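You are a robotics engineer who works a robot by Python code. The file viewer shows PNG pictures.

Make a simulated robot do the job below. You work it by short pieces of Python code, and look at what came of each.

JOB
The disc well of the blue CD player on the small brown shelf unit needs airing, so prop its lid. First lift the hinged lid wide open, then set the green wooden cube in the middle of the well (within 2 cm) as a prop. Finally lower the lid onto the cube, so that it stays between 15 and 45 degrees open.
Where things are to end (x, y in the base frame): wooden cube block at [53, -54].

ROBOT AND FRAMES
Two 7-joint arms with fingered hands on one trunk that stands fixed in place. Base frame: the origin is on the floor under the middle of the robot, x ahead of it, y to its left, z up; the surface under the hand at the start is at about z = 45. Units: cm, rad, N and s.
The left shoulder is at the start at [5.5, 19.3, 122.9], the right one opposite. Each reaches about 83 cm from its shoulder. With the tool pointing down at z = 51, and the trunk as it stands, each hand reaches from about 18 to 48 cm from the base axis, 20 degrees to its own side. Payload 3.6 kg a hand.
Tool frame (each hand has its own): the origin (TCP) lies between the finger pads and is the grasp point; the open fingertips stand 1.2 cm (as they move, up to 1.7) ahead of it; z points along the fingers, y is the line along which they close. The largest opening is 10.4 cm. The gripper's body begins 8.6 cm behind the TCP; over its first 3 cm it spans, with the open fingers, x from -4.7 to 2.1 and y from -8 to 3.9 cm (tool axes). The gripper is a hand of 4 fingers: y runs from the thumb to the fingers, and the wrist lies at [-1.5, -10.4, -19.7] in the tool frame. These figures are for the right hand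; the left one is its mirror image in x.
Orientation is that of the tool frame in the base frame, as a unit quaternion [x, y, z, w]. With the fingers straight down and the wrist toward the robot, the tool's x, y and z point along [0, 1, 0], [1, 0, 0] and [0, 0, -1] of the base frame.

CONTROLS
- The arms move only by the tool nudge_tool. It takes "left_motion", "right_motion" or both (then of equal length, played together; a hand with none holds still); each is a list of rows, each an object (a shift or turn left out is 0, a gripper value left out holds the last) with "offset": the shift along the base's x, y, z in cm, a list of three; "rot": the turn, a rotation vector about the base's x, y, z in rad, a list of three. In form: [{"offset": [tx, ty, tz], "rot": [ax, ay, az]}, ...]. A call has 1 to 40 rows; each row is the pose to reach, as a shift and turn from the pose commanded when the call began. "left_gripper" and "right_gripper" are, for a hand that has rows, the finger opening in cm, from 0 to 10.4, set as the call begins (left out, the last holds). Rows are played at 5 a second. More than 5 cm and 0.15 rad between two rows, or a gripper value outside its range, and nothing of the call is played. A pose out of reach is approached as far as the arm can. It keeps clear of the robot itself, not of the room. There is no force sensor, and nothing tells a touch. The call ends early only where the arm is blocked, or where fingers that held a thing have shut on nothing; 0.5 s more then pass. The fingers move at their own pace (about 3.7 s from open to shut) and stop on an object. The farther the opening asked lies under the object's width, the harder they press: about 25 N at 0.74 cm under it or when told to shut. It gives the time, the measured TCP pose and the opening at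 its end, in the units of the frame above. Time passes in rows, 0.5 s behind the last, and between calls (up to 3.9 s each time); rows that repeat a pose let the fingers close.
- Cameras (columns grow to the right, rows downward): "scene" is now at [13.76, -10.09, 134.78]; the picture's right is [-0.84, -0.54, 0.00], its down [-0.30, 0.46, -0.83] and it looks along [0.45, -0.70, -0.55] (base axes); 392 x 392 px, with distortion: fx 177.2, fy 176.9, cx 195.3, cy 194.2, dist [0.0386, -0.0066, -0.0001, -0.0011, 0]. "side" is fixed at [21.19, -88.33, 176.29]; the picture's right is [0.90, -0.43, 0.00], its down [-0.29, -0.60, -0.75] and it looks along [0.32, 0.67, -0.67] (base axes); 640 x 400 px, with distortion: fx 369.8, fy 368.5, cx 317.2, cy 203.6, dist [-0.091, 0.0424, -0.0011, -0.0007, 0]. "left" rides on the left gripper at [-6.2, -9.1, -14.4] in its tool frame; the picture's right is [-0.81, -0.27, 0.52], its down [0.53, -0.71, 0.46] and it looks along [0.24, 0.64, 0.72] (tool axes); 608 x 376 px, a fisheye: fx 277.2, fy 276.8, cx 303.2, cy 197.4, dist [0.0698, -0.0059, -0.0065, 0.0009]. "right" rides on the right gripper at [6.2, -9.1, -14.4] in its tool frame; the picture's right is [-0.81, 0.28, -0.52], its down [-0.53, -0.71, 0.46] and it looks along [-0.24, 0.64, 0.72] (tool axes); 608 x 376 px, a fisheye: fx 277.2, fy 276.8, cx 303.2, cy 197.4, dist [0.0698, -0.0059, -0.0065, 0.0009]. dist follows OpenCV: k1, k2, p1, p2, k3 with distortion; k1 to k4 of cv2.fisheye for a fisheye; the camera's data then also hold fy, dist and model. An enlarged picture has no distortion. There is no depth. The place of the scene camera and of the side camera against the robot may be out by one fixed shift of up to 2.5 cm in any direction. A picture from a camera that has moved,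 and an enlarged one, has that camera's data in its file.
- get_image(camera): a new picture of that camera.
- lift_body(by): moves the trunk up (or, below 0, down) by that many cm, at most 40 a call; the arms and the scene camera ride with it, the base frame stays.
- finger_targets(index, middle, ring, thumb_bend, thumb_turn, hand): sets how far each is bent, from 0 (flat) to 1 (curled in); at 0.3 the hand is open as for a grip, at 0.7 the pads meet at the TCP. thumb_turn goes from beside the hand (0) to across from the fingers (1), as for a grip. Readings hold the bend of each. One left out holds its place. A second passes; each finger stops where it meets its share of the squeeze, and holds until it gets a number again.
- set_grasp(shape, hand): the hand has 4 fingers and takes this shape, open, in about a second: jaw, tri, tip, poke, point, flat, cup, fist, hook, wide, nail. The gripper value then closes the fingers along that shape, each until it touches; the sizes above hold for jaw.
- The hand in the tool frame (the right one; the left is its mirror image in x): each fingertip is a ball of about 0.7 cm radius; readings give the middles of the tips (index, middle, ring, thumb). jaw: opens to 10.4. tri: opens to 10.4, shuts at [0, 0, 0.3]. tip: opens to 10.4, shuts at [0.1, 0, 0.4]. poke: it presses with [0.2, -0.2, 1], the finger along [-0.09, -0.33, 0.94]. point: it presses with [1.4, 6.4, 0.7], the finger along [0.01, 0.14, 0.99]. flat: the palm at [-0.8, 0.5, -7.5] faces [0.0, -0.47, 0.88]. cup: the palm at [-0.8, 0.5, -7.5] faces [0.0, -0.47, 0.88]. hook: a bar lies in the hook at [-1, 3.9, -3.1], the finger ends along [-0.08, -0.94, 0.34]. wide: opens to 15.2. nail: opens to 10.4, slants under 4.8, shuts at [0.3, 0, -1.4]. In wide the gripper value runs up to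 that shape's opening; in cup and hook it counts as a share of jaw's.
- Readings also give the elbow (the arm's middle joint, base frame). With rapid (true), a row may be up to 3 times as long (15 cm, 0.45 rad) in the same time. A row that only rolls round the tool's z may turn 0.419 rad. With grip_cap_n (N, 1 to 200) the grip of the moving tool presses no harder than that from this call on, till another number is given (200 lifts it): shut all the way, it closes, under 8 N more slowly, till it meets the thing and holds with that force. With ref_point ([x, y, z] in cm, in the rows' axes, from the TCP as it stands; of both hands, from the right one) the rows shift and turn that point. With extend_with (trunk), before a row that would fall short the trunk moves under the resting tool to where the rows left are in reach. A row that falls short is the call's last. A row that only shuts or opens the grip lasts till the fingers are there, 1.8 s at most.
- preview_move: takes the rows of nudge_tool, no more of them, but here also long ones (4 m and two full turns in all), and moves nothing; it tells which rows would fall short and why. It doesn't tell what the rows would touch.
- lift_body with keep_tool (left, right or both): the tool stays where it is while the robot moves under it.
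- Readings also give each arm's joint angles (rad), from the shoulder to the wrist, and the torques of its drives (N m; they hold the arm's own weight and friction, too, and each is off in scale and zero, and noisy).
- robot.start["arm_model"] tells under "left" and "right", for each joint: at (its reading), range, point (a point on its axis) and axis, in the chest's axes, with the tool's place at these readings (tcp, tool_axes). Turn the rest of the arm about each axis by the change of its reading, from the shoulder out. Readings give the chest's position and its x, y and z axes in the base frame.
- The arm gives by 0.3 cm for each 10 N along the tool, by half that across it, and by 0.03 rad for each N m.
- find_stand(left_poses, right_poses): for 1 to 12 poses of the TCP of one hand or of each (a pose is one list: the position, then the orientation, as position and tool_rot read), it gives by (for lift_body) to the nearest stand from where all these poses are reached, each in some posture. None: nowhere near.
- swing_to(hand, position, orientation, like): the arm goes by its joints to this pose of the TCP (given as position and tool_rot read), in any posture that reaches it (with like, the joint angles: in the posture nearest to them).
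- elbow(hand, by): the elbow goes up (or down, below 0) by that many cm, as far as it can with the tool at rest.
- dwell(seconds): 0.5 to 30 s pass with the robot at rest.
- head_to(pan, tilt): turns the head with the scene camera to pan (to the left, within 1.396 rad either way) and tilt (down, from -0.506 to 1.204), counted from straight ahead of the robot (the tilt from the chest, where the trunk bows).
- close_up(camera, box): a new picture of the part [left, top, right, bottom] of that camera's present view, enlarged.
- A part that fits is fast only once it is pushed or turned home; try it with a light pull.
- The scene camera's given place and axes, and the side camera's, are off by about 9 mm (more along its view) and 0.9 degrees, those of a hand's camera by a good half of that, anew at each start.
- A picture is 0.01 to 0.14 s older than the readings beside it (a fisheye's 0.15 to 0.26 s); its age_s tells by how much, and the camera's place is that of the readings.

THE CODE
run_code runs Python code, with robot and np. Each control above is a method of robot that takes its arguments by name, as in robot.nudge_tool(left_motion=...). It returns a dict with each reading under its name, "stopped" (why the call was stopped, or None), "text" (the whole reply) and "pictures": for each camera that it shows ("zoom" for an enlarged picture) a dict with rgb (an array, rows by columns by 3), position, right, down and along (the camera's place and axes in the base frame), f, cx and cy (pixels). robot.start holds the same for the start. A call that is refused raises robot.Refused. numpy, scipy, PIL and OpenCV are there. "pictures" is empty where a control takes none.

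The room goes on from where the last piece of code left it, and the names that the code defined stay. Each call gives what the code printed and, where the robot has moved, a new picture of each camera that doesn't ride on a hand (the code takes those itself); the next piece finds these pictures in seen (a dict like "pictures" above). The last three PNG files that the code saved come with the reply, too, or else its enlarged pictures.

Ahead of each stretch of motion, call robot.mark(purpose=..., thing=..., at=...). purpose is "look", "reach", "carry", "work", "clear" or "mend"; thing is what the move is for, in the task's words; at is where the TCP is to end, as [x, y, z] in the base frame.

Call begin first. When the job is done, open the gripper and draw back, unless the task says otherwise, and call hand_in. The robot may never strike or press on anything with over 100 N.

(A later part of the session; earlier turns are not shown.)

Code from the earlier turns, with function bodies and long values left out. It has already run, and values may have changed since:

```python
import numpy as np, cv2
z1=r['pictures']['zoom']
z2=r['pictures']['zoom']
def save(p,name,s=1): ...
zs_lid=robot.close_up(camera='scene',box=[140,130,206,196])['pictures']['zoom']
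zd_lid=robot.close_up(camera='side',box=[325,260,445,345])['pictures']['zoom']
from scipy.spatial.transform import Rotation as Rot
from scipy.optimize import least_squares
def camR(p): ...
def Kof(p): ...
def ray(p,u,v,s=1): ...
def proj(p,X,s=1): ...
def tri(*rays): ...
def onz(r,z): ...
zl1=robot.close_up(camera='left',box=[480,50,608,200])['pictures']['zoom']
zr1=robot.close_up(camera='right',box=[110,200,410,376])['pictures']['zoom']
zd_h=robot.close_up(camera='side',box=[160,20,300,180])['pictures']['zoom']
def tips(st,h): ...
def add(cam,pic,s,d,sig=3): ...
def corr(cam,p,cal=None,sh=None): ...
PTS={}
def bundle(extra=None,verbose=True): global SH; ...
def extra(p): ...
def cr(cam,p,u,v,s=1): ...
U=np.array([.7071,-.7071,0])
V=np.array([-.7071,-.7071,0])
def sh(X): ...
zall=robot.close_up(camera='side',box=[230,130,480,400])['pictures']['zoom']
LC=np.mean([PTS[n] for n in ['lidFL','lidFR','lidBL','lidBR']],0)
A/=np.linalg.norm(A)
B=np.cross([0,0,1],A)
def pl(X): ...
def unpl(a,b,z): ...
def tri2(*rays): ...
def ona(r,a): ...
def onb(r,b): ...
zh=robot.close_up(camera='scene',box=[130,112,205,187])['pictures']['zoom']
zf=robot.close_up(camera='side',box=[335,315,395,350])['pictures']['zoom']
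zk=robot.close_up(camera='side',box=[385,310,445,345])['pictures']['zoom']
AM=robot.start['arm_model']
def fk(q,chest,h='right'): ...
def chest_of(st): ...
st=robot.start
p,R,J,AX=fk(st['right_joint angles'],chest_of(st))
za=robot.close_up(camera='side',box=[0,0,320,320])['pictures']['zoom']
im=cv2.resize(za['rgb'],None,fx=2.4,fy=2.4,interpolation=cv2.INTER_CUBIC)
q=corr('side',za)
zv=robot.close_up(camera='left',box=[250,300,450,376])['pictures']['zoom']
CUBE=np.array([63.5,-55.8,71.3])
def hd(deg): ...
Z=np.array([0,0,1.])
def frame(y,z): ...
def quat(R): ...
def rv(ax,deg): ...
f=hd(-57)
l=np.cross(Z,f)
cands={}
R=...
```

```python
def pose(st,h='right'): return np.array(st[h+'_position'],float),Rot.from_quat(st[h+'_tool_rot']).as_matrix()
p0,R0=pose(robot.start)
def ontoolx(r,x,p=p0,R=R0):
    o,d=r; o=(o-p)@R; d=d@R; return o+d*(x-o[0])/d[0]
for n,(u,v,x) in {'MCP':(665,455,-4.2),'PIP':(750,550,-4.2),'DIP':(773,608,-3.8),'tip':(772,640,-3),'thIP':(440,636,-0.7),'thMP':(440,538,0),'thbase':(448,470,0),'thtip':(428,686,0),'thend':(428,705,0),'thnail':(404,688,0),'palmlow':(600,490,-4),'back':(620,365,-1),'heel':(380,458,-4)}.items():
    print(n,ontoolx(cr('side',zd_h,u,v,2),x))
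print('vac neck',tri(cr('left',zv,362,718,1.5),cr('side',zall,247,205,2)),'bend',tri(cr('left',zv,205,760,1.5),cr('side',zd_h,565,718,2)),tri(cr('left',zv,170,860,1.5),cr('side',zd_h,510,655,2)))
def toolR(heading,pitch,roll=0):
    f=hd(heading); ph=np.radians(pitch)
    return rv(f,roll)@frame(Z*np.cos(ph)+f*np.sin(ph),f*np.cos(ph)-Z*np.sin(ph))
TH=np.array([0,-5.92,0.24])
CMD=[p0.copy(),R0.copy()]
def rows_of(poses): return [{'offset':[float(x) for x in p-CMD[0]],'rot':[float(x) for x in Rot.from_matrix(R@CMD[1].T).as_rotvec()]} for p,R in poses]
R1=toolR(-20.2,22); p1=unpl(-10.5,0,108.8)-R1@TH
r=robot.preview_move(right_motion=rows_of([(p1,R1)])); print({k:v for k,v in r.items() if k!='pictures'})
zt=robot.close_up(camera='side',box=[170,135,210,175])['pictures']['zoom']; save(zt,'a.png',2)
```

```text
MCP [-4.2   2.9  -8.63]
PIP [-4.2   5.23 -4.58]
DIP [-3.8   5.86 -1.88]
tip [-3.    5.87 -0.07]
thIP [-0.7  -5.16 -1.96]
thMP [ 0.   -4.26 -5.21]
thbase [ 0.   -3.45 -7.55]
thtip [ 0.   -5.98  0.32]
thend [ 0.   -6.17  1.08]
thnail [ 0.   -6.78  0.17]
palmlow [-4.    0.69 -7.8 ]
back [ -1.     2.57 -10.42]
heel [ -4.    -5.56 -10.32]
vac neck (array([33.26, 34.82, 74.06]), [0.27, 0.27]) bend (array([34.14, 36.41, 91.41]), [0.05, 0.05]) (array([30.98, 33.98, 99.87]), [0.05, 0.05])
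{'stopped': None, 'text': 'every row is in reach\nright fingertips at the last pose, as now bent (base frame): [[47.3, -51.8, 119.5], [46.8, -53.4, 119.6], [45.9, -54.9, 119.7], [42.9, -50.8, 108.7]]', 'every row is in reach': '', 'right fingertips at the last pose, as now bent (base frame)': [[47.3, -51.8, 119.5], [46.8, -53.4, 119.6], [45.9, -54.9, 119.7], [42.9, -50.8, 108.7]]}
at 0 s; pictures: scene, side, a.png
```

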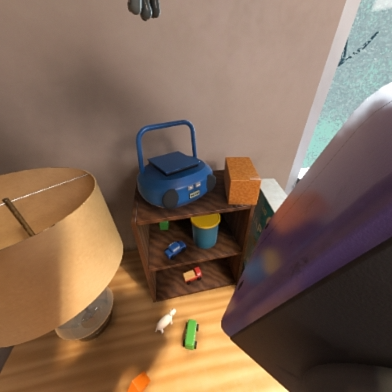

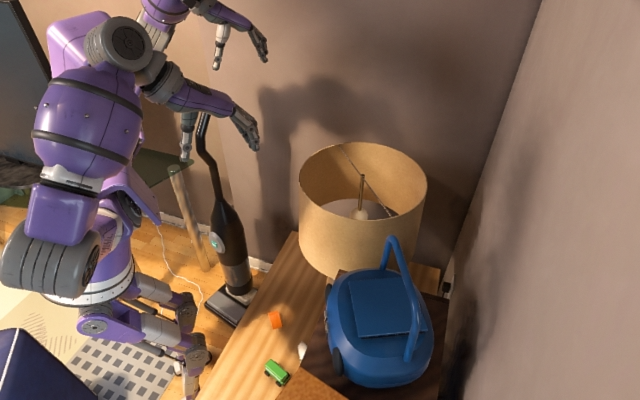

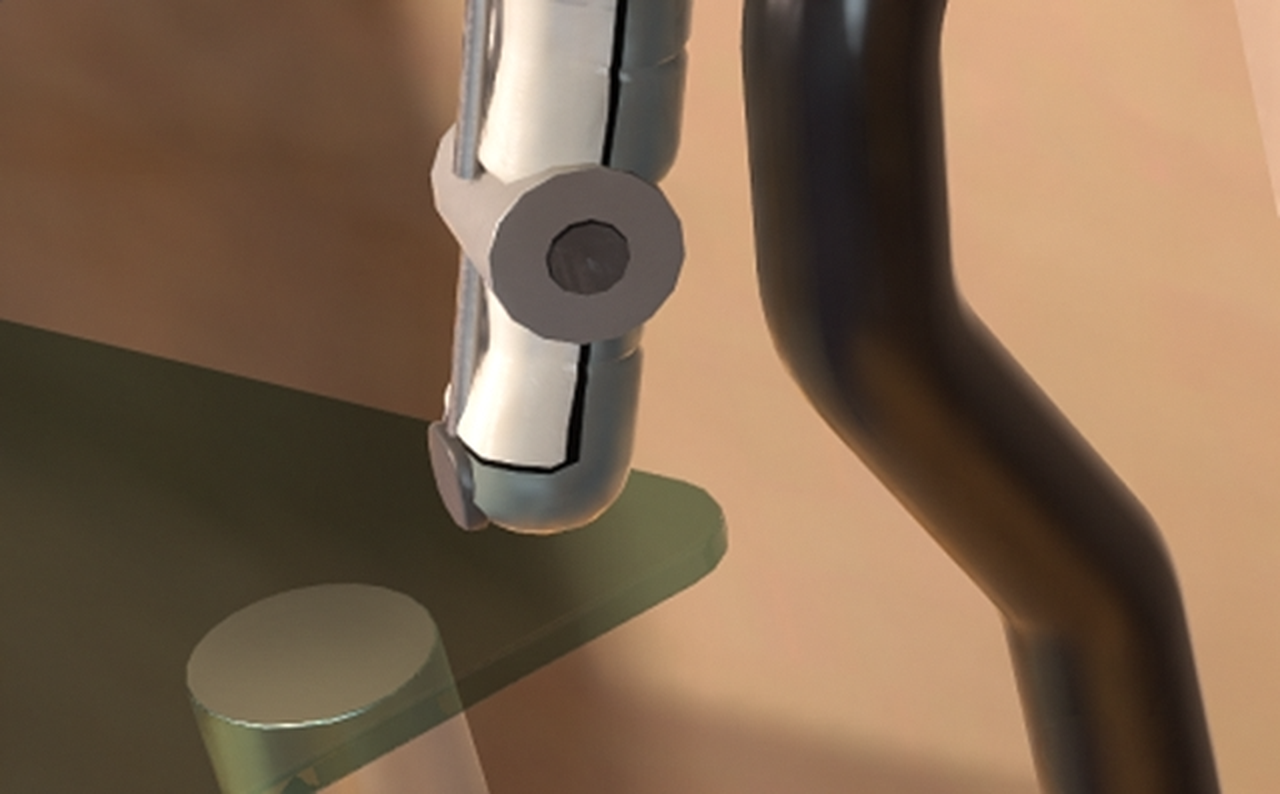

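```python
def ik(p,R,q0,chest,h='right',it=60):
    q=np.array(q0,float); rg=np.array(AM[h]['range'])
    for _ in range(it):
        pp,RR,J,AX=fk(q,chest,h)
        e=np.r_[(p-pp)/20,Rot.from_matrix(R@RR.T).as_rotvec()]
        if np.linalg.norm(e)<2e-3: break
        Jm=np.vstack([np.cross(AX,pp-J).T/20,AX.T])
        dq=Jm.T@np.linalg.solve(Jm@Jm.T+1e-3*np.eye(6),e); dq*=min(1,0.3/np.abs(dq).max())
        q=np.clip(q+dq,rg[:,0],rg[:,1])
    return q,np.linalg.norm(e)
def sdbox(P,c,ax,hs):
    d=np.abs((P-c)@ax)-hs; return np.linalg.norm(np.maximum(d,0),axis=1)+np.minimum(d.max(1),0)
def sdcyl(P,c,r,z0,z1):
    d=np.stack([np.linalg.norm(P[:,:2]-c[:2],axis=1)-r,np.abs(P[:,2]-(z0+z1)/2)-(z1-z0)/2],1); return np.linalg.norm(np.maximum(d,0),axis=1)+np.minimum(d.max(1),0)
def sdseg(P,a,b,r):
    t=np.clip((P-a)@(b-a)/((b-a)@(b-a)),0,1); return np.linalg.norm(P-a-t[:,None]*(b-a),axis=1)-r
S0=PTS['shMFL'].copy()
def sh(X): d=np.array(X)-S0; return np.array([d@U,d@V,X[2]])
def unsh(u,v,z): return np.r_[(S0+u*U+v*V)[:2],z]
SA=np.array([U,V,Z]).T
def sbox(u0,u1,v0,v1,z0,z1):
    c=unsh((u0+u1)/2,(v0+v1)/2,(z0+z1)/2); hs=np.array([u1-u0,v1-v0,z1-z0])/2
    return lambda P: sdbox(P,c,SA,hs)
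def obox(c,deg,hs):
    c=np.array(c,float); ax=rv(Z,deg); hs=np.array(hs,float); return lambda P: sdbox(P,c,ax,hs)
print('diaper top',[onz(cr('right',zr1,u,v,2),z) for z in (88,92,) for u,v in [(625,1210),(1078,936)]],onz(cr('right',zr1,432,1012,2),45))
def player(P):
    q=np.stack([(P-LC)@A,(P-LC)@B,P[:,2]-101],1); d=np.abs(q)-np.array([12.8-4,14.5-4,5.9-4]); return np.linalg.norm(np.maximum(d,0),axis=1)+np.minimum(d.max(1),0)-4
OB={'top':sbox(0,30,-1.5,41,93.6,95.2),'mid':sbox(0,30,0,40,67.8,69.3),'wl':sbox(-.4,30,-1.5,0,45,95.2),'wr':sbox(-.4,30,39.4,41,45,95.2),'back':sbox(28.3,40,-50,90,45,200),
 'tub':lambda P: sdcyl(P,unsh(10.5,25.5,0),6.4,69,82.5),'car':obox(unsh(5.6,11.4,71.3),-45-58,[4.6,2.4,2.1]),
 'box':obox([32.5,-68.4,100.4],-60,[10,4.9,5.2]),'diaper':obox([17.5,-71,69],-58,[19,5,24]),'lamp':lambda P: sdcyl(P,np.array([70,-14.3,0]),20,83,109),'player':player,
 'handle':lambda P: np.minimum.reduce([sdseg(P,unpl(1.8,-9,120.3),unpl(1.8,9,120.3),.85),sdseg(P,unpl(1.9,-11.1,106),unpl(1.8,-10,119),.85),sdseg(P,unpl(1.9,11.1,106),unpl(1.8,10,119),.85)]),
 'table':sbox(-39.4,30,-55,100,42,45)}
def handsph(w):
    S=[]; t=w/2+0.7; k=(10.4-w)/10.4
    def chain(n,pts,r):
        for a,b in zip(pts[:-1],pts[1:]):
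            for s in (0,.33,.67,1): S.append((n,np.array(a)*(1-s)+np.array(b)*s,r))
    for n,xb,xt in (('index',0.9,.6),('middle',-1.3,-1.1),('ring',-3.5,-2.8)):
        zt=0.35+1.8*k*(1-k)-(0.4 if n=='ring' else 0)
        chain(n,[(xb,2.8,-8.6),((xb+xt)/2,5.2-1.6*k,-4.5+.6*k),(xt,5.9-3.5*k,-1.8+.6*k),(xt,t,zt)],.85)
    chain('thumb',[(0,-4.26+.6*k,-5.2),(0,-5.2+2.9*k,-2+.3*k),(0,-t,.25+1.8*k*(1-k))],.85)
    chain('thenar',[(0,-3,-9),(0,-4.0,-6)],1.5)
    for x in (-3.2,-1.2,.9): chain('palm',[(x,1.8,-9),(x,-1.5,-10.5),(x,-4.3,-11.3)],1.6)
    S.append(('flange',np.array([-1.5,-5.6,-13.3]),3.8)); S.append(('flange',np.array([-1.5,-7.4,-15.7]),3.8)); S.append(('wrist',np.array([-1.5,-10.4,-19.7]),4.8)); S.append(('cam',np.array([6.2,-9.6,-15]),2.2))
    return [s[0] for s in S],np.array([s[1] for s in S]),np.array([s[2] for s in S])
def clear(p,R,w,E=None,Sh=None,skip=(),n=4):
    N,C,r=handsph(w); C=p+C@R.T; N=list(N)
    if E is not None:
        W=p+R@[-1.5,-10.4,-19.7]; d=(E-W)/np.linalg.norm(E-W)
        ex=[('fore',W+d*s,rr) for s,rr in ((6,5.2),(9.5,6.8),(13,7.1),(19,5.5),(24,5.8))]+[('elbow',E,7.3)]+[('upper',E+(Sh-E)*s,7) for s in (.3,.6)]
        N+=[e[0] for e in ex]; C=np.vstack([C,[e[1] for e in ex]]); r=np.r_[r,[e[2] for e in ex]]
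    out=[]
    for k,fn in OB.items():
        if k in skip: continue
        d=fn(C)-r; i=d.argmin(); out.append((round(float(d[i]),1),k,N[i]))
    return sorted(out)[:n]
def elbows(p,R,Sh,angs):
    W=p+R@[-1.5,-10.4,-19.7]; L1,L2=31.3,28.95; D=np.linalg.norm(W-Sh); n=(W-Sh)/D; x=(L1**2-L2**2+D*D)/(2*D); rr=np.sqrt(max(L1**2-x*x,0))
    dn=-Z+n*n[2]; dn/=np.linalg.norm(dn); rt=np.cross(dn,n)
    return [Sh+n*x+rr*(dn*np.cos(np.radians(a))+rt*np.sin(np.radians(a))) for a in angs]
R1=toolR(-20.2,10); p1=unpl(-10.5,0,108.6)-R1@TH
ShR=J[1]
for a,E in zip(range(0,181,20),elbows(p1,R1,ShR,range(0,181,20))): print(a,E,clear(p1,R1,10.4,E,ShR))
def mj(n): t=np.arange(1,n+1)/n; return t*t*(3-2*t)
def lerp(P0_,P1_,s): return P0_[0]+(P1_[0]-P0_[0])*s, Rot.from_rotvec(Rot.from_matrix(P1_[1]@P0_[1].T).as_rotvec()*s).as_matrix()@P0_[1]
path=[lerp(CMD,(p1,R1),s) for s in mj(16)]
q=np.array(st['right_joint angles'])
for p,R in path:
    q,e=ik(p,R,q,chest_of(st)); JJ=fk(q,chest_of(st))[2]; print(q,round(e,3),JJ[3],clear(p,R,10.4,JJ[3],JJ[1],n=2))
print(robot.preview_move(right_motion=rows_of(path))['text'])
```

```text
diaper top [array([  9.83, -56.55,  88.  ]), array([ 30.66, -88.31,  88.  ]), array([ 10.48, -54.6 ,  92.  ]), array([ 30.04, -84.43,  92.  ])] [ 11.11 -53.31  45.  ]
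0 [  9.32 -24.89  92.36] [(1.1, 'player', 'thumb'), (7.5, 'box', 'flange'), (8.4, 'handle', 'index'), (11.4, 'diaper', 'fore')]
20 [  2.77 -30.17  93.69] [(1.1, 'player', 'thumb'), (7.5, 'box', 'flange'), (8.4, 'handle', 'index'), (9.2, 'diaper', 'fore')]
40 [ -2.25 -35.88  97.52] [(1.1, 'player', 'thumb'), (7.5, 'box', 'flange'), (8.0, 'diaper', 'fore'), (8.4, 'handle', 'index')]
60 [ -5.15 -41.33 103.38] [(1.1, 'player', 'thumb'), (7.5, 'box', 'flange'), (8.4, 'diaper', 'fore'), (8.4, 'handle', 'index')]
80 [ -5.57 -45.86 110.57] [(1.1, 'player', 'thumb'), (7.5, 'box', 'flange'), (8.4, 'handle', 'index'), (10.3, 'diaper', 'fore')]
100 [ -3.46 -48.93 118.22] [(1.1, 'player', 'thumb'), (7.5, 'box', 'flange'), (8.4, 'handle', 'index'), (12.4, 'diaper', 'fore')]
120 [  0.92 -50.17 125.41] [(1.1, 'player', 'thumb'), (7.5, 'box', 'flange'), (8.4, 'handle', 'index'), (12.6, 'top', 'thumb')]
140 [  7.05 -49.43 131.28] [(1.1, 'player', 'thumb'), (7.5, 'box', 'flange'), (8.4, 'handle', 'index'), (12.6, 'top', 'thumb')]
160 [ 14.18 -46.8  135.1 ] [(1.1, 'player', 'thumb'), (7.5, 'box', 'flange'), (8.4, 'handle', 'index'), (12.6, 'top', 'thumb')]
180 [ 21.46 -42.59 136.43] [(1.1, 'player', 'thumb'), (7.5, 'box', 'flange'), (8.4, 'handle', 'index'), (12.6, 'top', 'thumb')]
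[ 0.66  2.05  0.78  1.86 -1.05  1.75 -2.53] 0.0 [  3.1  -46.08 139.03] [(30.9, 'handle', 'ring'), (34.7, 'lamp', 'index')]
[ 0.69  2.    0.77  1.91 -1.1   1.74 -2.52] 0.0 [  3.12 -46.85 137.69] [(30.0, 'handle', 'ring'), (33.6, 'box', 'elbow')]
[ 0.73  1.92  0.75  1.99 -1.19  1.72 -2.5 ] 0.0 [  3.35 -47.97 135.41] [(28.6, 'handle', 'ring'), (31.3, 'box', 'elbow')]
[ 0.78  1.8   0.73  2.09 -1.32  1.72 -2.48] 0.0 [  4.09 -49.25 132.06] [(26.9, 'handle', 'ring'), (27.8, 'box', 'elbow')]
[ 0.83  1.64  0.72  2.2  -1.48  1.75 -2.47] 0.0 [  5.79 -50.32 127.41] [(23.1, 'box', 'elbow'), (25.0, 'handle', 'ring')]
[ 0.87  1.42  0.73  2.31 -1.68  1.82 -2.52] 0.0 [  8.75 -50.44 121.38] [(17.1, 'box', 'elbow'), (21.2, 'diaper', 'elbow')]
[ 0.85  1.17  0.8   2.41 -1.9   1.87 -2.65] 0.001 [ 11.9  -48.83 114.58] [(12.4, 'box', 'elbow'), (14.5, 'diaper', 'elbow')]
[ 0.77  0.92  0.89  2.49 -2.1   1.81 -2.84] 0.001 [ 13.5  -45.58 107.84] [(9.1, 'diaper', 'elbow'), (12.1, 'box', 'elbow')]
[ 0.61  0.73  0.98  2.51 -2.22  1.59 -3.  ] 0.017 [ 11.75 -41.86 102.08] [(6.5, 'diaper', 'elbow'), (16.1, 'box', 'elbow')]
[ 0.28  0.65  1.04  2.51 -2.3   1.16 -3.  ] 0.002 [  4.36 -40.12  99.52] [(8.3, 'diaper', 'elbow'), (13.3, 'player', 'thumb')]
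[ 0.11  0.57  0.99  2.45 -2.4   0.8  -3.  ] 0.002 [  0.06 -38.19  98.5 ] [(9.9, 'player', 'thumb'), (11.6, 'diaper', 'elbow')]
[ 0.04  0.51  0.9   2.37 -2.5   0.52 -3.  ] 0.002 [ -1.7  -36.64  97.82] [(6.9, 'player', 'thumb'), (11.0, 'handle', 'middle')]
[ 0.03  0.48  0.83  2.27 -2.57  0.3  -3.  ] 0.001 [ -2.04 -35.57  97.21] [(4.4, 'player', 'thumb'), (9.8, 'handle', 'middle')]
[ 0.04  0.46  0.78  2.19 -2.62  0.15 -3.  ] 0.002 [ -1.76 -34.89  96.72] [(2.6, 'player', 'thumb'), (9.0, 'handle', 'middle')]
[ 0.06  0.45  0.75  2.13 -2.65  0.05 -3.  ] 0.002 [ -1.37 -34.54  96.4 ] [(1.5, 'player', 'thumb'), (8.0, 'box', 'flange')]
[ 0.06  0.44  0.73  2.1  -2.66  0.01 -3.  ] 0.001 [ -1.2  -34.43  96.3 ] [(1.1, 'player', 'thumb'), (7.5, 'box', 'flange')]
every row is in reach
right fingertips at the last pose, as now bent (base frame): [[45.1, -51.0, 120.0], [44.6, -52.6, 120.1], [43.7, -54.1, 120.2], [42.9, -50.8, 108.5]]
at 0 s; pictures: scene, side
```

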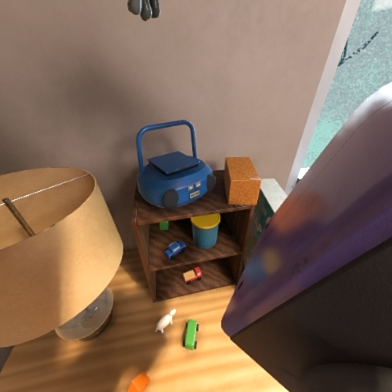

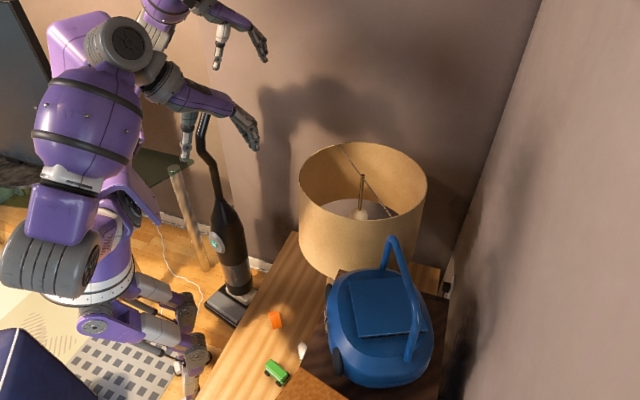

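```python
ch0=chest_of(robot.start)
chL=(ch0[0]-[0,0,32],ch0[1]); ShL=ShR-[0,0,32]
def ik_e(p,R,E,chest,q0=(0.5,0.6,0.5,1.2,0.3,0.3,0.2)):
    def f(q):
        pp,RR,JJ,_=fk(q,chest); return np.r_[(p-pp)/10,Rot.from_matrix(R@RR.T).as_rotvec(),(JJ[3]-E)/60]
    s=least_squares(f,np.array(q0,float)); return s.x
f=hd(-57); l=np.cross(Z,f)
res=[]
for t in (0,10,15,20,25,30):
  for roll in (10,15,20,25,30):
    for yaw in (0,10,20):
        R=rv(Z,yaw)@rv(l,-t)@rv(f,roll)@frame(f,-Z); p=CUBE+[0,0,.4]
        cs=[clear(p,R,6,E,ShL,skip=('mid','back'),n=3) for E in elbows(p,R,ShL,(20,60,90))]
        res.append((cs[1][0][0],t,roll,yaw,cs[1],cs[0][0],cs[2][0]))
for r_ in sorted(res,reverse=True)[:22]: print(r_)
for ph in (30,35,40,45,50):
  for yaw in (0,-8):
    R=rv(Z,yaw)@frame(l,f*np.cos(np.radians(ph))-Z*np.sin(np.radians(ph))); p=CUBE+[0,0,.4]
    Es=elbows(p,R,ShL,(20,60,90)); cs=[clear(p,R,6,E,ShL,skip=('mid',),n=4) for E in Es]; print('flip',ph,yaw,cs[1],cs[0][0],cs[2][0],ik_e(p,R,Es[1],chL))
R=rv(Z,10)@rv(l,-20)@rv(f,15)@frame(f,-Z)
for E in elbows(p,R,ShL,(20,60,90)): print(ik_e(p,R,E,chL))
for E in elbows(p1,R1,ShR,(20,40,60,90)): print(ik_e(p1,R1,E,ch0))
```

```text
(1.6, 30, 25, 0, [(1.6, 'tub', 'fore'), (1.7, 'diaper', 'elbow'), (1.9, 'car', 'flange')], (1.9, 'car', 'flange'), (-0.2, 'diaper', 'elbow'))
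(1.4, 30, 20, 0, [(1.4, 'wl', 'cam'), (2.1, 'tub', 'fore'), (2.5, 'car', 'flange')], (1.4, 'wl', 'cam'), (0.9, 'diaper', 'elbow'))
(1.4, 30, 10, 10, [(1.4, 'wl', 'cam'), (1.7, 'tub', 'fore'), (2.9, 'diaper', 'elbow')], (1.4, 'wl', 'cam'), (1.1, 'diaper', 'elbow'))
(1.4, 25, 20, 0, [(1.4, 'tub', 'fore'), (1.6, 'wl', 'cam'), (3.0, 'diaper', 'elbow')], (1.6, 'wl', 'cam'), (0.9, 'tub', 'fore'))
(1.1, 30, 15, 10, [(1.1, 'tub', 'fore'), (1.9, 'diaper', 'elbow'), (2.8, 'wl', 'cam')], (2.2, 'tub', 'wrist'), (0.0, 'diaper', 'elbow'))
(1.0, 30, 30, 0, [(1.0, 'diaper', 'elbow'), (1.2, 'car', 'flange'), (1.2, 'tub', 'wrist')], (1.2, 'car', 'flange'), (-1.2, 'diaper', 'elbow'))
(1.0, 25, 10, 10, [(1.0, 'tub', 'fore'), (1.5, 'wl', 'cam'), (3.4, 'diaper', 'elbow')], (1.5, 'wl', 'cam'), (0.9, 'tub', 'fore'))
(0.9, 25, 25, 0, [(0.9, 'tub', 'fore'), (2.0, 'diaper', 'elbow'), (2.9, 'car', 'flange')], (2.0, 'tub', 'wrist'), (0.1, 'diaper', 'elbow'))
(0.7, 15, 15, 0, [(0.7, 'wl', 'cam'), (0.9, 'tub', 'fore'), (1.6, 'top', 'fore')], (0.7, 'wl', 'cam'), (-0.9, 'top', 'fore'))
(0.6, 30, 20, 10, [(0.6, 'tub', 'fore'), (1.1, 'diaper', 'elbow'), (2.4, 'car', 'flange')], (0.6, 'tub', 'wrist'), (-0.9, 'diaper', 'elbow'))
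(0.6, 25, 30, 0, [(0.6, 'tub', 'fore'), (1.1, 'diaper', 'elbow'), (2.2, 'car', 'flange')], (0.6, 'tub', 'wrist'), (-0.9, 'diaper', 'elbow'))
(0.6, 20, 20, 0, [(0.6, 'tub', 'fore'), (1.8, 'wl', 'cam'), (3.4, 'diaper', 'elbow')], (1.8, 'wl', 'cam'), (0.7, 'tub', 'fore'))
(0.4, 20, 15, 0, [(0.4, 'wl', 'cam'), (1.3, 'tub', 'fore'), (2.9, 'top', 'fore')], (0.4, 'wl', 'cam'), (0.4, 'top', 'fore'))
(0.4, 20, 10, 10, [(0.4, 'tub', 'fore'), (1.5, 'wl', 'cam'), (2.5, 'top', 'fore')], (1.5, 'wl', 'cam'), (-0.1, 'top', 'fore'))
(0.4, 10, 15, 0, [(0.4, 'top', 'fore'), (0.7, 'tub', 'fore'), (0.9, 'wl', 'cam')], (0.5, 'top', 'wrist'), (-2.1, 'top', 'fore'))
(0.3, 25, 15, 10, [(0.3, 'tub', 'fore'), (2.4, 'diaper', 'elbow'), (2.9, 'wl', 'cam')], (1.9, 'tub', 'wrist'), (0.2, 'tub', 'fore'))
(0.2, 25, 15, 0, [(0.2, 'wl', 'cam'), (1.9, 'tub', 'fore'), (4.2, 'car', 'flange')], (0.2, 'wl', 'cam'), (0.2, 'wl', 'cam'))
(0.2, 15, 10, 10, [(0.2, 'tub', 'fore'), (1.1, 'top', 'fore'), (1.5, 'wl', 'cam')], (1.3, 'top', 'wrist'), (-1.4, 'top', 'fore'))
(0.1, 30, 15, 0, [(0.1, 'wl', 'cam'), (2.7, 'tub', 'fore'), (3.1, 'car', 'flange')], (0.1, 'wl', 'cam'), (0.1, 'wl', 'cam'))
(0.1, 30, 10, 20, [(0.1, 'tub', 'fore'), (1.4, 'diaper', 'elbow'), (3.3, 'car', 'flange')], (0.4, 'tub', 'wrist'), (-0.6, 'diaper', 'elbow'))
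(0.1, 20, 25, 0, [(0.1, 'tub', 'fore'), (2.3, 'diaper', 'elbow'), (3.2, 'wl', 'cam')], (1.6, 'tub', 'wrist'), (0.0, 'tub', 'fore'))
(0.1, 15, 20, 0, [(0.1, 'tub', 'fore'), (2.0, 'wl', 'cam'), (2.2, 'top', 'fore')], (1.8, 'tub', 'fore'), (-0.4, 'top', 'fore'))
flip 30 0 [(-1.8, 'car', 'cam'), (0.5, 'tub', 'fore'), (1.6, 'diaper', 'elbow'), (1.6, 'wl', 'index')] (-1.8, 'car', 'cam') (-1.8, 'car', 'cam') [ 0.99  1.02 -0.34  1.38  0.64 -0.68 -0.78]
flip 30 -8 [(-1.8, 'car', 'cam'), (1.2, 'wl', 'index'), (1.6, 'back', 'ring'), (1.8, 'tub', 'fore')] (-1.8, 'car', 'cam') (-1.8, 'car', 'cam') [ 1.04  0.99 -0.42  1.39  0.41 -0.78 -0.53]
flip 35 0 [(-0.4, 'car', 'cam'), (-0.3, 'tub', 'fore'), (1.6, 'wl', 'index'), (1.8, 'back', 'ring')] (-0.4, 'car', 'cam') (-0.4, 'car', 'cam') [ 1.06  1.04 -0.38  1.33  0.76 -0.73 -0.83]
flip 35 -8 [(-0.4, 'car', 'cam'), (1.0, 'tub', 'fore'), (1.3, 'wl', 'index'), (1.4, 'back', 'ring')] (-0.4, 'car', 'cam') (-0.4, 'car', 'cam') [ 1.1   1.01 -0.44  1.35  0.54 -0.82 -0.57]
flip 40 0 [(-1.0, 'tub', 'fore'), (1.0, 'car', 'cam'), (1.7, 'back', 'ring'), (1.7, 'wl', 'index')] (0.7, 'tub', 'fore') (-0.4, 'tub', 'fore') [ 1.14  1.04 -0.43  1.27  0.88 -0.78 -0.87]
flip 40 -8 [(0.3, 'tub', 'fore'), (1.0, 'car', 'cam'), (1.3, 'back', 'ring'), (1.3, 'wl', 'index')] (1.0, 'car', 'cam') (0.5, 'top', 'fore') [ 1.17  1.01 -0.48  1.3   0.66 -0.85 -0.62]
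flip 45 0 [(-1.4, 'tub', 'fore'), (1.5, 'back', 'ring'), (1.7, 'wl', 'index'), (1.8, 'top', 'fore')] (-0.3, 'tub', 'fore') (-0.8, 'top', 'fore') [ 1.22  1.04 -0.49  1.2   0.99 -0.84 -0.91]
flip 45 -8 [(-0.3, 'tub', 'fore'), (1.1, 'back', 'ring'), (1.4, 'wl', 'index'), (1.9, 'top', 'fore')] (1.1, 'back', 'ring') (-0.7, 'top', 'fore') [ 1.24  1.02 -0.53  1.24  0.78 -0.88 -0.66]
flip 50 0 [(-1.5, 'tub', 'fore'), (0.7, 'top', 'fore'), (1.4, 'back', 'ring'), (1.8, 'wl', 'index')] (-1.1, 'tub', 'fore') (-1.8, 'top', 'fore') [ 1.32  1.04 -0.56  1.12  1.1  -0.89 -0.96]
flip 50 -8 [(-0.6, 'tub', 'fore'), (0.8, 'top', 'fore'), (1.0, 'back', 'ring'), (1.5, 'wl', 'index')] (0.4, 'tub', 'fore') (-1.7, 'top', 'fore') [ 1.32  1.02 -0.58  1.16  0.9  -0.92 -0.71]
[ 1.08  0.63  0.18  1.29  0.19 -1.09  0.5 ]
[ 1.16  1.03 -0.47  1.29  0.49 -0.95  0.98]
[ 1.72  1.21 -1.4   1.29  0.67 -0.77  1.34]
[ 0.23  0.29  0.82  2.11  1.46 -0.24 -0.96]
[ 0.01  0.5   0.71  2.1   1.75  0.07 -1.1 ]
[-0.21  0.73  0.65  2.1  -1.44 -0.39  2.26]
[-0.66  1.07  0.71  2.11  1.81  0.85 -0.73]
at 0 s; pictures: none, as the robot has not moved
```

```python
R1=toolR(-24,20); ph_=unpl(-13,0.3,112.5)-R1@TH
for a,E in zip((10,20,30,40,50),elbows(ph_,R1,ShR,(10,20,30,40,50))): print(a,E,ik_e(ph_,R1,E,ch0))
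qg=ik_e(ph_,R1,elbows(ph_,R1,ShR,(28,))[0],ch0,q0=(.2,.4,.7,2.1,.3,-.4,.3)); print(qg)
qs=np.array(st['right_joint angles'])
for s in np.linspace(0,1,11):
    q=qs+(qg-qs)*s; p,R,JJ,_=fk(q,ch0); print(p,JJ[3],clear(p,R,10.4,JJ[3],JJ[1],n=2))
```

```text
10 [  7.21 -29.89  93.51] [ 0.39  0.27  0.91  2.32  0.71 -0.68 -0.25]
20 [  3.74 -32.63  94.65] [ 0.26  0.37  0.87  2.32  0.59 -0.58 -0.03]
30 [  0.62 -35.39  96.51] [ 0.13  0.47  0.84  2.32  0.4  -0.5   0.25]
40 [ -2.08 -38.07  99.04] [ 0.    0.58  0.82  2.32  0.15 -0.45  0.6 ]
50 [ -4.26 -40.6  102.15] [-0.14  0.68  0.82  2.32 -0.14 -0.45  0.98]
[ 0.16  0.45  0.84  2.32  0.44 -0.51  0.19]
[ 28.99 -30.53 139.92] [  3.13 -45.87 139.39] [(31.1, 'handle', 'ring'), (34.9, 'lamp', 'index')]
[ 31.08 -25.28 139.17] [  4.9  -48.17 135.13] [(30.2, 'box', 'elbow'), (31.3, 'handle', 'ring')]
[ 31.68 -21.45 141.24] [  6.29 -49.72 130.43] [(25.3, 'box', 'elbow'), (30.5, 'diaper', 'elbow')]
[ 31.77 -20.58 145.13] [  7.24 -50.49 125.46] [(20.8, 'box', 'elbow'), (25.4, 'diaper', 'elbow')]
[ 32.26 -23.28 149.12] [  7.69 -50.46 120.36] [(17.1, 'box', 'elbow'), (20.3, 'diaper', 'elbow')]
[ 33.66 -29.05 151.32] [  7.64 -49.63 115.3 ] [(15.0, 'box', 'elbow'), (15.4, 'diaper', 'elbow')]
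[ 35.9  -36.46 150.3 ] [  7.1  -48.01 110.45] [(11.2, 'diaper', 'elbow'), (14.7, 'box', 'elbow')]
[ 38.51 -43.65 145.61] [  6.1  -45.66 105.97] [(8.2, 'diaper', 'elbow'), (14.5, 'box', 'fore')]
[ 40.8  -48.95 137.78] [  4.72 -42.62 101.99] [(7.6, 'diaper', 'elbow'), (14.1, 'box', 'fore')]
[ 42.18 -51.29 128.1 ] [  3.05 -38.99  98.65] [(9.5, 'diaper', 'elbow'), (11.7, 'handle', 'thumb')]
[ 42.3  -50.39 118.15] [  1.18 -34.84  96.05] [(5.6, 'player', 'thumb'), (9.4, 'handle', 'index')]
at 0 s; pictures: none, as the robot has not moved
```

```python
def show(r):
    global st
    st=r
    p,R=pose(r); print('stopped',r['stopped'],'t',r['t'],'pos',p,'err',p-CMD[0],np.degrees(Rot.from_matrix(R@CMD[1].T).as_rotvec()),'w',r['right_width'])
    print(' q',r['right_joint angles'],'tau',r['right_joint torques'],'elbow',r['right_elbow'],'chest',r['chest position'],'bend',r['right_bend'])
    print(' tips',r['right_fingertips'])
robot.mark(purpose='reach',thing='hinged lid of the CD player',at=[float(x) for x in ph_])
r=robot.swing_to(hand='right',position=[float(x) for x in ph_],orientation=[float(x) for x in quat(R1)],like=[float(x) for x in qg])
CMD=[ph_.copy(),R1.copy()]; show(r); print(r['text'])
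print([pl(t) for t in tips(r,'right')])
hr1=robot.get_image(camera='right')['pictures']['right']; save(hr1,'a.png',2)
sd1=robot.close_up(camera='side',box=[250,230,450,355])['pictures']['zoom']; save(sd1,'b.png',2)
sc1=robot.close_up(camera='scene',box=[130,110,230,210])['pictures']['zoom']; save(sc1,'c.png',2.5)
st1=r
```

```text
Traceback (most recent call last):
  File "code16", line 9, in <module>
    r=robot.swing_to(hand='right',position=[float(x) for x in ph_],orientation=[float(x) for x in quat(R1)],like=[float(x) for x in qg])
Refused: it found no way there; nothing moved
at 0 s; pictures: scene, side
```

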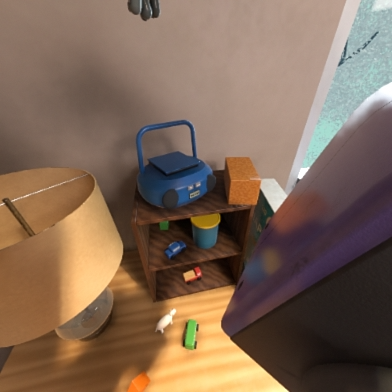

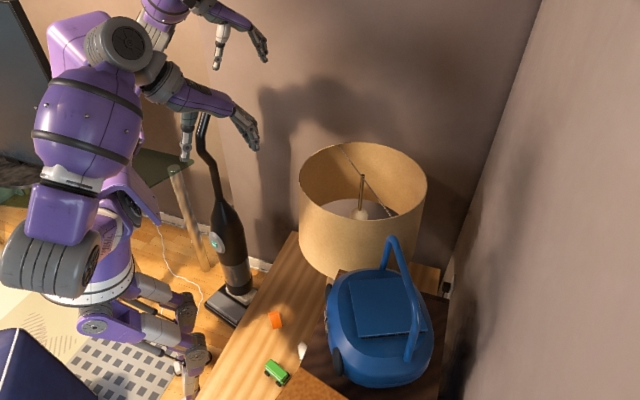

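```python
def jpath(qs,qg,n,chest,end,shape=None):
    pe,Re,_,_=fk(qg,chest); ps,Rs,_,_=fk(qs,chest); out=[]
    for s in np.arange(1,n+1)/n:
        ss=s if shape is None else shape(s)
        p,R,JJ,_=fk(qs+(qg-qs)*ss,chest); out.append((p+(CMD[0]-ps)*(1-s)+(end[0]-pe)*s,Rot.from_matrix(R).as_matrix()))
    out[-1]=end; return out
def steps(path):
    pp=[tuple(CMD)]+list(path); return np.array([[np.linalg.norm(b[0]-a[0]),Rot.from_matrix(b[1]@a[1].T).magnitude()] for a,b in zip(pp[:-1],pp[1:])])
path=jpath(qs,qg,30,ch0,(ph_,R1)); print(steps(path).T, steps(path).sum(0))
print(robot.preview_move(right_motion=rows_of(path))['text'])
print(robot.preview_move(right_motion=rows_of([(ph_,R1)]))['text'])
```

```text
[[2.09 1.92 1.76 1.61 1.48 1.39 1.35 1.35 1.41 1.51 1.64 1.8  1.96 2.14 2.31 2.47 2.63 2.77 2.9  3.02 3.12 3.2  3.27 3.32 3.35 3.37 3.38 3.37 3.35
  3.32]
 [0.16 0.16 0.17 0.17 0.17 0.18 0.18 0.18 0.19 0.19 0.19 0.19 0.19 0.2  0.2  0.2  0.2  0.2  0.2  0.2  0.2  0.2  0.2  0.2  0.2  0.2  0.2  0.2  0.2
  0.19]] [72.55  5.69]
right hand would fall short: row 18, 19, 20, 21, 22, 23, 24, 25, 26, 27, 28, 29, 30 (row 18: joint 6 at its end (1 is at the shoulder); short by 1.9 cm and 4.241 rad; another posture of the arm reaches the last pose; with extend_with the robot looks for a place from which the rows are in reach)
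right fingertips at the last pose, as now bent (base frame): [[44.6, -50.8, 123.4], [44.1, -52.4, 123.5], [43.0, -53.8, 123.6], [40.7, -49.7, 112.4]]
every row is in reach
right fingertips at the last pose, as now bent (base frame): [[44.6, -50.8, 123.4], [44.1, -52.4, 123.5], [43.0, -53.8, 123.6], [40.7, -49.7, 112.4]]
at 0 s; pictures: scene, side
```

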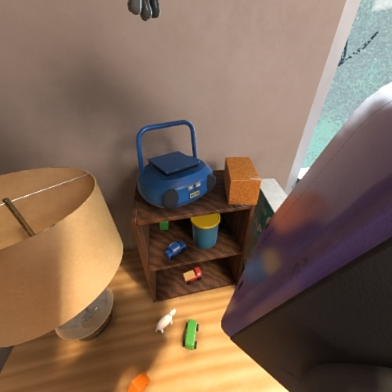

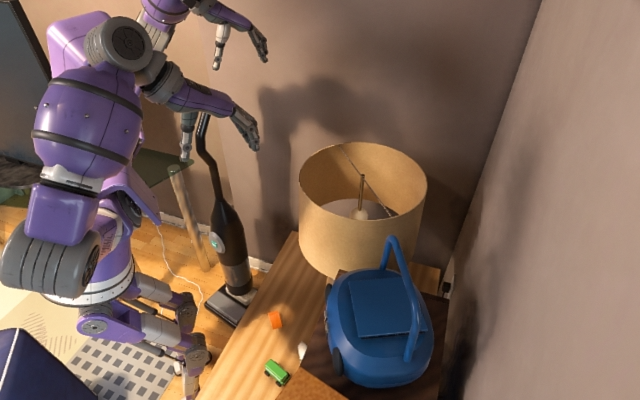

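```python
def rows_of(poses):
    out=[]; prev=np.zeros(3)
    for p,R in poses:
        v=Rot.from_matrix(R@CMD[1].T).as_rotvec(); n=np.linalg.norm(v)
        if n>1e-6:
            v2=v*(1-2*np.pi/n)
            if np.linalg.norm(v2-prev)<np.linalg.norm(v-prev): v=v2
        prev=v; out.append({'offset':[float(x) for x in p-CMD[0]],'rot':[float(x) for x in v]})
    return out
path=jpath(qs,qg,40,ch0,(ph_,R1))
print(robot.preview_move(right_motion=rows_of(path))['text'])
# cube grasp: wrist angles against elbow angle, for some shoulder places
f=hd(-57); l=np.cross(Z,f)
for dx in (-5,0,8):
    chL=(ch0[0]+[dx,0,-35],ch0[1]); ShL=ShR+[dx,0,-35]
    for (yaw,t,roll) in ((0,28,22),(10,28,14)):
        R=rv(Z,yaw)@rv(l,-t)@rv(f,roll)@frame(f,-Z); p=CUBE+[0,0,.4]
        for a,E in zip((0,20,40,60),elbows(p,R,ShL,(0,20,40,60))): print(dx,yaw,a,ik_e(p,R,E,chL,q0=(1,.6,.2,1.3,.2,-1,.5)),clear(p,R,6,E,ShL,skip=('mid',),n=4))
```

```text
every row is in reach
right fingertips at the last pose, as now bent (base frame): [[44.6, -50.8, 123.4], [44.1, -52.4, 123.4], [43.0, -53.8, 123.6], [40.7, -49.7, 112.4]]
-5 0 0 [ 1.23  0.41  0.34  1.15 -0.17 -0.89  0.53] [(0.9, 'back', 'index'), (2.0, 'wl', 'cam'), (2.7, 'car', 'flange'), (3.2, 'tub', 'wrist')]
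-5 0 20 [ 1.19  0.59  0.06  1.15 -0.04 -0.91  0.78] [(0.9, 'back', 'index'), (2.0, 'wl', 'cam'), (2.7, 'car', 'flange'), (3.2, 'tub', 'wrist')]
-5 0 40 [ 1.22  0.77 -0.25  1.15  0.1  -0.91  1.03] [(0.9, 'back', 'index'), (2.0, 'wl', 'cam'), (2.7, 'car', 'flange'), (2.9, 'tub', 'fore')]
-5 0 60 [ 1.34  0.93 -0.64  1.15  0.23 -0.87  1.28] [(0.9, 'back', 'index'), (2.0, 'wl', 'cam'), (2.1, 'tub', 'fore'), (2.7, 'car', 'flange')]
-5 10 0 [ 1.27  0.43  0.33  1.12 -0.08 -0.92  0.31] [(0.8, 'back', 'middle'), (2.3, 'tub', 'wrist'), (2.6, 'wl', 'cam'), (3.1, 'car', 'fore')]
-5 10 20 [ 1.23  0.6   0.05  1.12  0.06 -0.92  0.56] [(0.8, 'back', 'middle'), (2.3, 'tub', 'wrist'), (2.6, 'wl', 'cam'), (3.5, 'car', 'flange')]
-5 10 40 [ 1.25  0.78 -0.26  1.12  0.21 -0.89  0.8 ] [(0.8, 'back', 'middle'), (2.1, 'tub', 'fore'), (2.6, 'wl', 'cam'), (3.5, 'car', 'flange')]
-5 10 60 [ 1.37  0.94 -0.66  1.12  0.34 -0.84  1.04] [(0.8, 'back', 'middle'), (1.4, 'tub', 'fore'), (2.6, 'wl', 'cam'), (3.5, 'car', 'flange')]
0 0 0 [ 1.08  0.39  0.43  1.43 -0.1  -1.02  0.45] [(0.9, 'back', 'index'), (1.7, 'car', 'fore'), (2.0, 'wl', 'cam'), (3.2, 'tub', 'wrist')]
0 0 20 [ 1.    0.6   0.19  1.43  0.01 -1.03  0.73] [(0.9, 'back', 'index'), (2.0, 'wl', 'cam'), (2.4, 'car', 'fore'), (3.2, 'tub', 'wrist')]
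0 0 40 [ 0.99  0.82 -0.07  1.43  0.12 -1.01  1.01] [(0.9, 'back', 'index'), (2.0, 'wl', 'cam'), (2.4, 'tub', 'fore'), (2.7, 'car', 'flange')]
0 0 60 [ 1.07  1.03 -0.41  1.43  0.23 -0.97  1.28] [(0.9, 'back', 'index'), (1.4, 'tub', 'fore'), (2.0, 'wl', 'cam'), (2.2, 'diaper', 'elbow')]
0 10 0 [ 1.11  0.42  0.43  1.4  -0.02 -1.05  0.25] [(0.8, 'back', 'middle'), (1.9, 'car', 'fore'), (2.3, 'tub', 'wrist'), (2.6, 'wl', 'cam')]
0 10 20 [ 1.03  0.62  0.19  1.4   0.11 -1.04  0.52] [(0.8, 'back', 'middle'), (2.3, 'tub', 'wrist'), (2.6, 'car', 'fore'), (2.6, 'wl', 'cam')]
0 10 40 [ 1.02  0.84 -0.07  1.4   0.23 -1.    0.79] [(0.8, 'back', 'middle'), (1.6, 'tub', 'fore'), (2.6, 'wl', 'cam'), (3.5, 'car', 'flange')]
0 10 60 [ 1.1   1.04 -0.42  1.4   0.34 -0.94  1.06] [(0.7, 'tub', 'fore'), (0.8, 'back', 'middle'), (2.2, 'diaper', 'elbow'), (2.6, 'wl', 'cam')]
8 0 0 [ 0.88  0.37  0.58  1.76  0.01 -1.18  0.36] [(0.1, 'car', 'fore'), (0.9, 'back', 'index'), (2.0, 'wl', 'cam'), (3.2, 'tub', 'wrist')]
8 0 20 [ 0.75  0.59  0.41  1.76  0.1  -1.16  0.66] [(0.9, 'back', 'index'), (1.2, 'car', 'fore'), (2.0, 'wl', 'cam'), (3.2, 'tub', 'wrist')]
8 0 40 [ 0.64  0.84  0.25  1.76  0.19 -1.12  0.96] [(0.9, 'back', 'index'), (1.9, 'tub', 'fore'), (2.0, 'wl', 'cam'), (2.4, 'car', 'fore')]
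8 0 60 [ 0.56  1.09  0.08  1.76  0.26 -1.06  1.27] [(0.9, 'back', 'index'), (0.9, 'tub', 'fore'), (1.5, 'diaper', 'elbow'), (2.0, 'wl', 'cam')]
8 10 0 [ 0.91  0.39  0.59  1.73  0.08 -1.22  0.17] [(0.2, 'car', 'fore'), (0.8, 'back', 'middle'), (2.3, 'tub', 'wrist'), (2.6, 'wl', 'cam')]
8 10 20 [ 0.77  0.62  0.42  1.73  0.19 -1.18  0.46] [(0.8, 'back', 'middle'), (1.2, 'car', 'fore'), (2.3, 'tub', 'wrist'), (2.6, 'wl', 'cam')]
8 10 40 [ 0.66  0.86  0.26  1.73  0.29 -1.12  0.76] [(0.8, 'back', 'middle'), (1.1, 'tub', 'fore'), (2.6, 'car', 'fore'), (2.6, 'wl', 'cam')]
8 10 60 [ 0.58  1.11  0.08  1.73  0.36 -1.03  1.05] [(0.1, 'tub', 'fore'), (0.8, 'back', 'middle'), (1.5, 'diaper', 'elbow'), (2.6, 'wl', 'cam')]
at 0 s; pictures: scene, side
```

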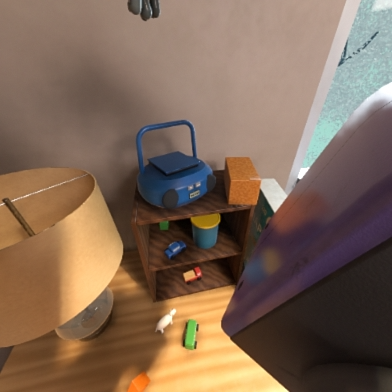

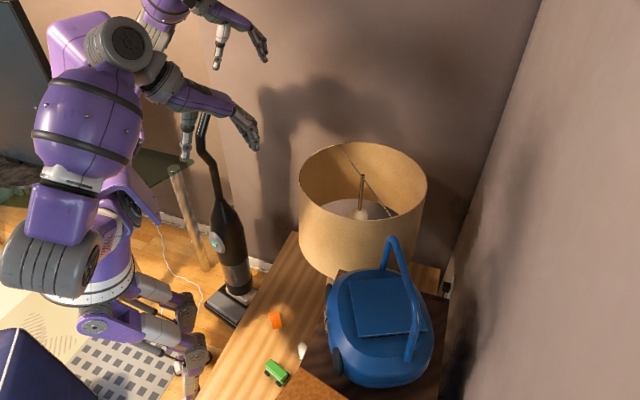

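```python
cand=[]
for (a,z,pit) in ((-13,112.5,20),(-13,112.5,40),(-14,117,20),(-14,117,40),(-15,122,20),(-15,122,40),(-16,128,20),(-16,128,40),(-16,135,20)):
  for ea in (15,30,50):
    Rr=toolR(-24,pit); pp=unpl(a,0.5,z)-Rr@TH
    g=ik_e(pp,Rr,elbows(pp,Rr,ShR,(ea,))[0],ch0,q0=(.4,.4,.7,2.1,.3,-.8,.3))
    dv=[];dl=[];cl=[];rot=0;Rp=R0
    for s in np.linspace(0,1,21):
        p,R,JJ,_=fk(qs+(g-qs)*s,ch0); dv.append(np.linalg.norm(p-(p0+(pp-p0)*s))); dl.append(sdseg(p[None],p0,pp,0)[0]); cl.append(clear(p,R,10.4,JJ[3],JJ[1],n=1)[0]); rot+=Rot.from_matrix(R@Rp.T).magnitude(); Rp=R
    print(a,z,pit,ea,g,round(max(dv),1),round(max(dl),1),round(rot,2),min(cl)); cand.append((pp,Rr,g))
```

```text
-13 112.5 20 15 [ 0.32  0.32  0.88  2.32  0.64 -0.63 -0.14] 27.4 18.3 5.69 (5.6, 'player', 'thumb')
-13 112.5 20 30 [ 0.13  0.47  0.83  2.32  0.39 -0.5   0.26] 24.6 14.7 5.69 (5.6, 'player', 'thumb')
-13 112.5 20 50 [-0.14  0.68  0.81  2.32 -0.14 -0.46  0.98] 21.6 14.1 5.79 (5.6, 'player', 'thumb')
-13 112.5 40 15 [ 0.49  0.52  0.83  2.29  0.55 -1.16  0.03] 32.8 23.7 5.95 (5.5, 'handle', 'index')
-13 112.5 40 30 [ 0.28  0.67  0.82  2.29  0.53 -1.03  0.27] 30.7 20.9 5.94 (5.5, 'handle', 'index')
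-13 112.5 40 50 [-0.04  0.88  0.88  2.29  0.44 -0.88  0.62] 28.5 18.3 5.96 (5.5, 'handle', 'index')
-14 117 20 15 [ 0.38  0.42  0.91  2.39  0.6  -0.78 -0.01] 27.9 19.0 5.7 (6.4, 'diaper', 'elbow')
-14 117 20 30 [ 0.17  0.57  0.9   2.39  0.42 -0.66  0.32] 25.5 15.6 5.7 (7.7, 'diaper', 'elbow')
-14 117 20 50 [-0.14  0.76  0.93  2.39  0.06 -0.58  0.89] 23.0 14.0 5.76 (10.2, 'player', 'thumb')
-14 117 40 15 [ 0.57  0.63  0.84  2.32  0.58 -1.3   0.1 ] 33.3 25.0 5.96 (6.4, 'diaper', 'elbow')
-14 117 40 30 [ 0.34  0.79  0.87  2.32  0.59 -1.17  0.32] 31.5 22.1 5.95 (6.9, 'diaper', 'elbow')
-14 117 40 50 [-0.05  0.97  1.01  2.32  0.56 -0.99  0.63] 29.5 19.3 5.96 (8.2, 'handle', 'index')
-15 122 20 15 [ 0.46  0.56  0.94  2.42  0.59 -0.95  0.11] 28.8 20.8 5.72 (6.4, 'diaper', 'elbow')
-15 122 20 30 [ 0.22  0.7   0.97  2.42  0.48 -0.82  0.39] 26.8 17.5 5.7 (7.8, 'diaper', 'elbow')
-15 122 20 50 [-0.16  0.87  1.09  2.42  0.24 -0.7   0.84] 24.5 15.7 5.74 (11.9, 'diaper', 'elbow')
-15 122 40 15 [ 0.68  0.78  0.82  2.31  0.62 -1.44  0.18] 34.0 26.9 5.97 (7.1, 'diaper', 'elbow')
-15 122 40 30 [ 0.42  0.93  0.9   2.31  0.67 -1.29  0.38] 32.4 24.1 5.95 (7.9, 'diaper', 'elbow')
-15 122 40 50 [-0.08  1.09  1.16  2.31  0.69 -1.08  0.65] 30.5 21.1 5.96 (12.3, 'handle', 'index')
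-16 128 20 15 [ 0.58  0.76  0.93  2.41  0.61 -1.13  0.22] 30.0 24.0 5.73 (6.4, 'diaper', 'elbow')
-16 128 20 30 [ 0.29  0.89  1.03  2.41  0.56 -0.99  0.46] 28.3 21.2 5.72 (8.1, 'diaper', 'elbow')
-16 128 20 50 [-0.21  1.02  1.29  2.41  0.43 -0.83  0.84] 26.2 18.7 5.73 (13.9, 'diaper', 'elbow')
-16 128 40 15 [ 0.86  0.95  0.74  2.25  0.69 -1.57  0.25] 34.6 29.9 5.98 (10.4, 'diaper', 'elbow')
-16 128 40 30 [ 0.54  1.11  0.88  2.25  0.77 -1.41  0.44] 33.3 27.4 5.96 (11.8, 'diaper', 'elbow')
-16 128 40 50 [-0.19  1.25  1.39  2.25  0.83 -1.17  0.67] 31.6 24.4 5.96 (17.3, 'diaper', 'elbow')
-16 135 20 15 [ 0.81  0.98  0.81  2.31  0.63 -1.27  0.31] 30.8 28.1 5.76 (10.3, 'diaper', 'elbow')
-16 135 20 30 [ 0.45  1.12  1.    2.31  0.64 -1.13  0.52] 29.6 25.8 5.73 (12.2, 'diaper', 'elbow')
-16 135 20 50 [-0.33  1.22  1.56  2.31  0.6  -0.93  0.83] 27.9 22.8 5.72 (17.9, 'diaper', 'elbow')
at 0 s; pictures: none, as the robot has not moved
```

```python
R1=toolR(-24,15); ph_=unpl(-13,0.3,112.5)-R1@TH
qg=ik_e(ph_,R1,elbows(ph_,R1,ShR,(55,))[0],ch0,q0=(-.1,.7,.8,2.3,-.3,-.5,1.1)); print(qg)
robot.mark(purpose='reach',thing='hinged lid of the CD player',at=[float(x) for x in ph_])
try:
    r=robot.swing_to(hand='right',position=[float(x) for x in ph_],orientation=[float(x) for x in quat(R1)],like=[float(x) for x in qg])
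    CMD=[ph_.copy(),R1.copy()]; show(r); print(r['text'])
    print([pl(t) for t in tips(r,'right')])
    hr1=robot.get_image(camera='right')['pictures']['right']; save(hr1,'a.png',2)
    sd1=robot.close_up(camera='side',box=[250,230,450,355])['pictures']['zoom']; save(sd1,'b.png',2)
    sc1=robot.close_up(camera='scene',box=[130,110,230,210])['pictures']['zoom']; save(sc1,'c.png',2.5)
    st1=r
except robot.Refused as e: print('refused',e)
```

```text
[-0.22  0.7   0.79  2.3  -0.58 -0.41  1.42]
refused it found no way there; nothing moved
at 0 s; pictures: scene, side
```

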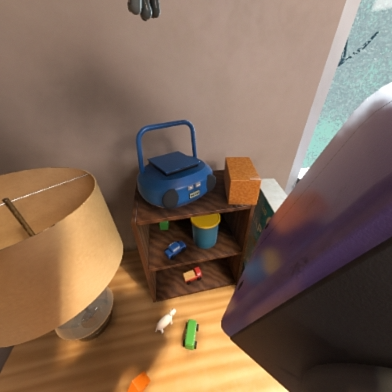

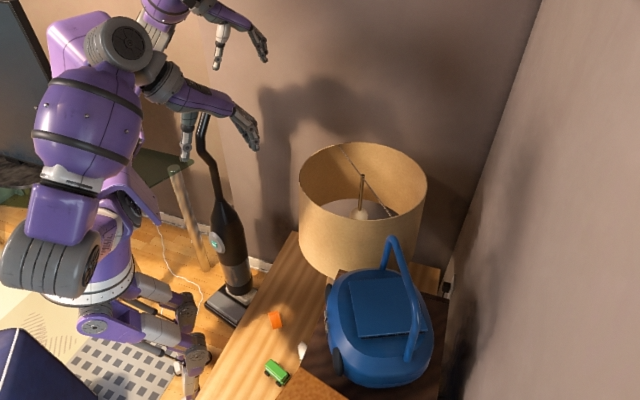

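```python
R1=toolR(-24,20); ph_=unpl(-13,0.3,112.5)-R1@TH
qg=ik_e(ph_,R1,elbows(ph_,R1,ShR,(35,))[0],ch0,q0=(.2,.4,.7,2.1,.3,-.4,.3)); print(qg)
dense=jpath(qs,qg,800,ch0,(ph_,R1)); c=np.cumsum(steps(dense)[:,1])
def pick(n): return [dense[min(np.searchsorted(c,c[-1]*k/n),799)] for k in range(1,n)]+[dense[-1]]
path=pick(40); print(steps(path).max(0))
print(robot.preview_move(right_motion=rows_of(path))['text'])
test=pick(32)
for j5,j6,j7 in ((.3,-1.1,.4),(.7,-1.1,0),(1.1,-1.1,-.4),(.5,-1.1,.2),(0,-1.1,.4),(-.5,-1.1,.4),(-1,-1.1,.4)):
    g=qg.copy(); g[4:]=j5,j6,j7; test.append(fk(g,ch0)[:2])
print(robot.preview_move(right_motion=rows_of(test))['text'])
print(np.array([r_['rot'] for r_ in rows_of(path)])[::3])
```

```text
[ 0.07  0.52  0.83  2.32  0.28 -0.47  0.42]
[2.42 0.15]
every row is in reach
right fingertips at the last pose, as now bent (base frame): [[44.6, -50.8, 123.4], [44.1, -52.4, 123.4], [43.0, -53.8, 123.6], [40.7, -49.7, 112.4]]
every row is in reach
right fingertips at the last pose, as now bent (base frame): [[25.0, -65.6, 126.7], [23.5, -65.3, 127.6], [22.2, -64.6, 128.4], [19.3, -63.1, 116.7]]
[[ 0.15 -0.01 -0.01]
 [ 0.57  0.02 -0.05]
 [ 0.98  0.11 -0.11]
 [ 1.37  0.27 -0.18]
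 [ 1.74  0.47 -0.27]
 [ 2.08  0.73 -0.36]
 [ 2.38  1.04 -0.43]
 [ 2.65  1.42 -0.49]
 [ 2.84  1.85 -0.52]
 [ 2.96  2.36 -0.48]
 [ 2.93  2.96 -0.34]
 [ 2.69  3.63 -0.02]
 [ 2.08  4.29  0.56]
 [ 0.99  4.69  1.42]]
at 0 s; pictures: scene, side
```

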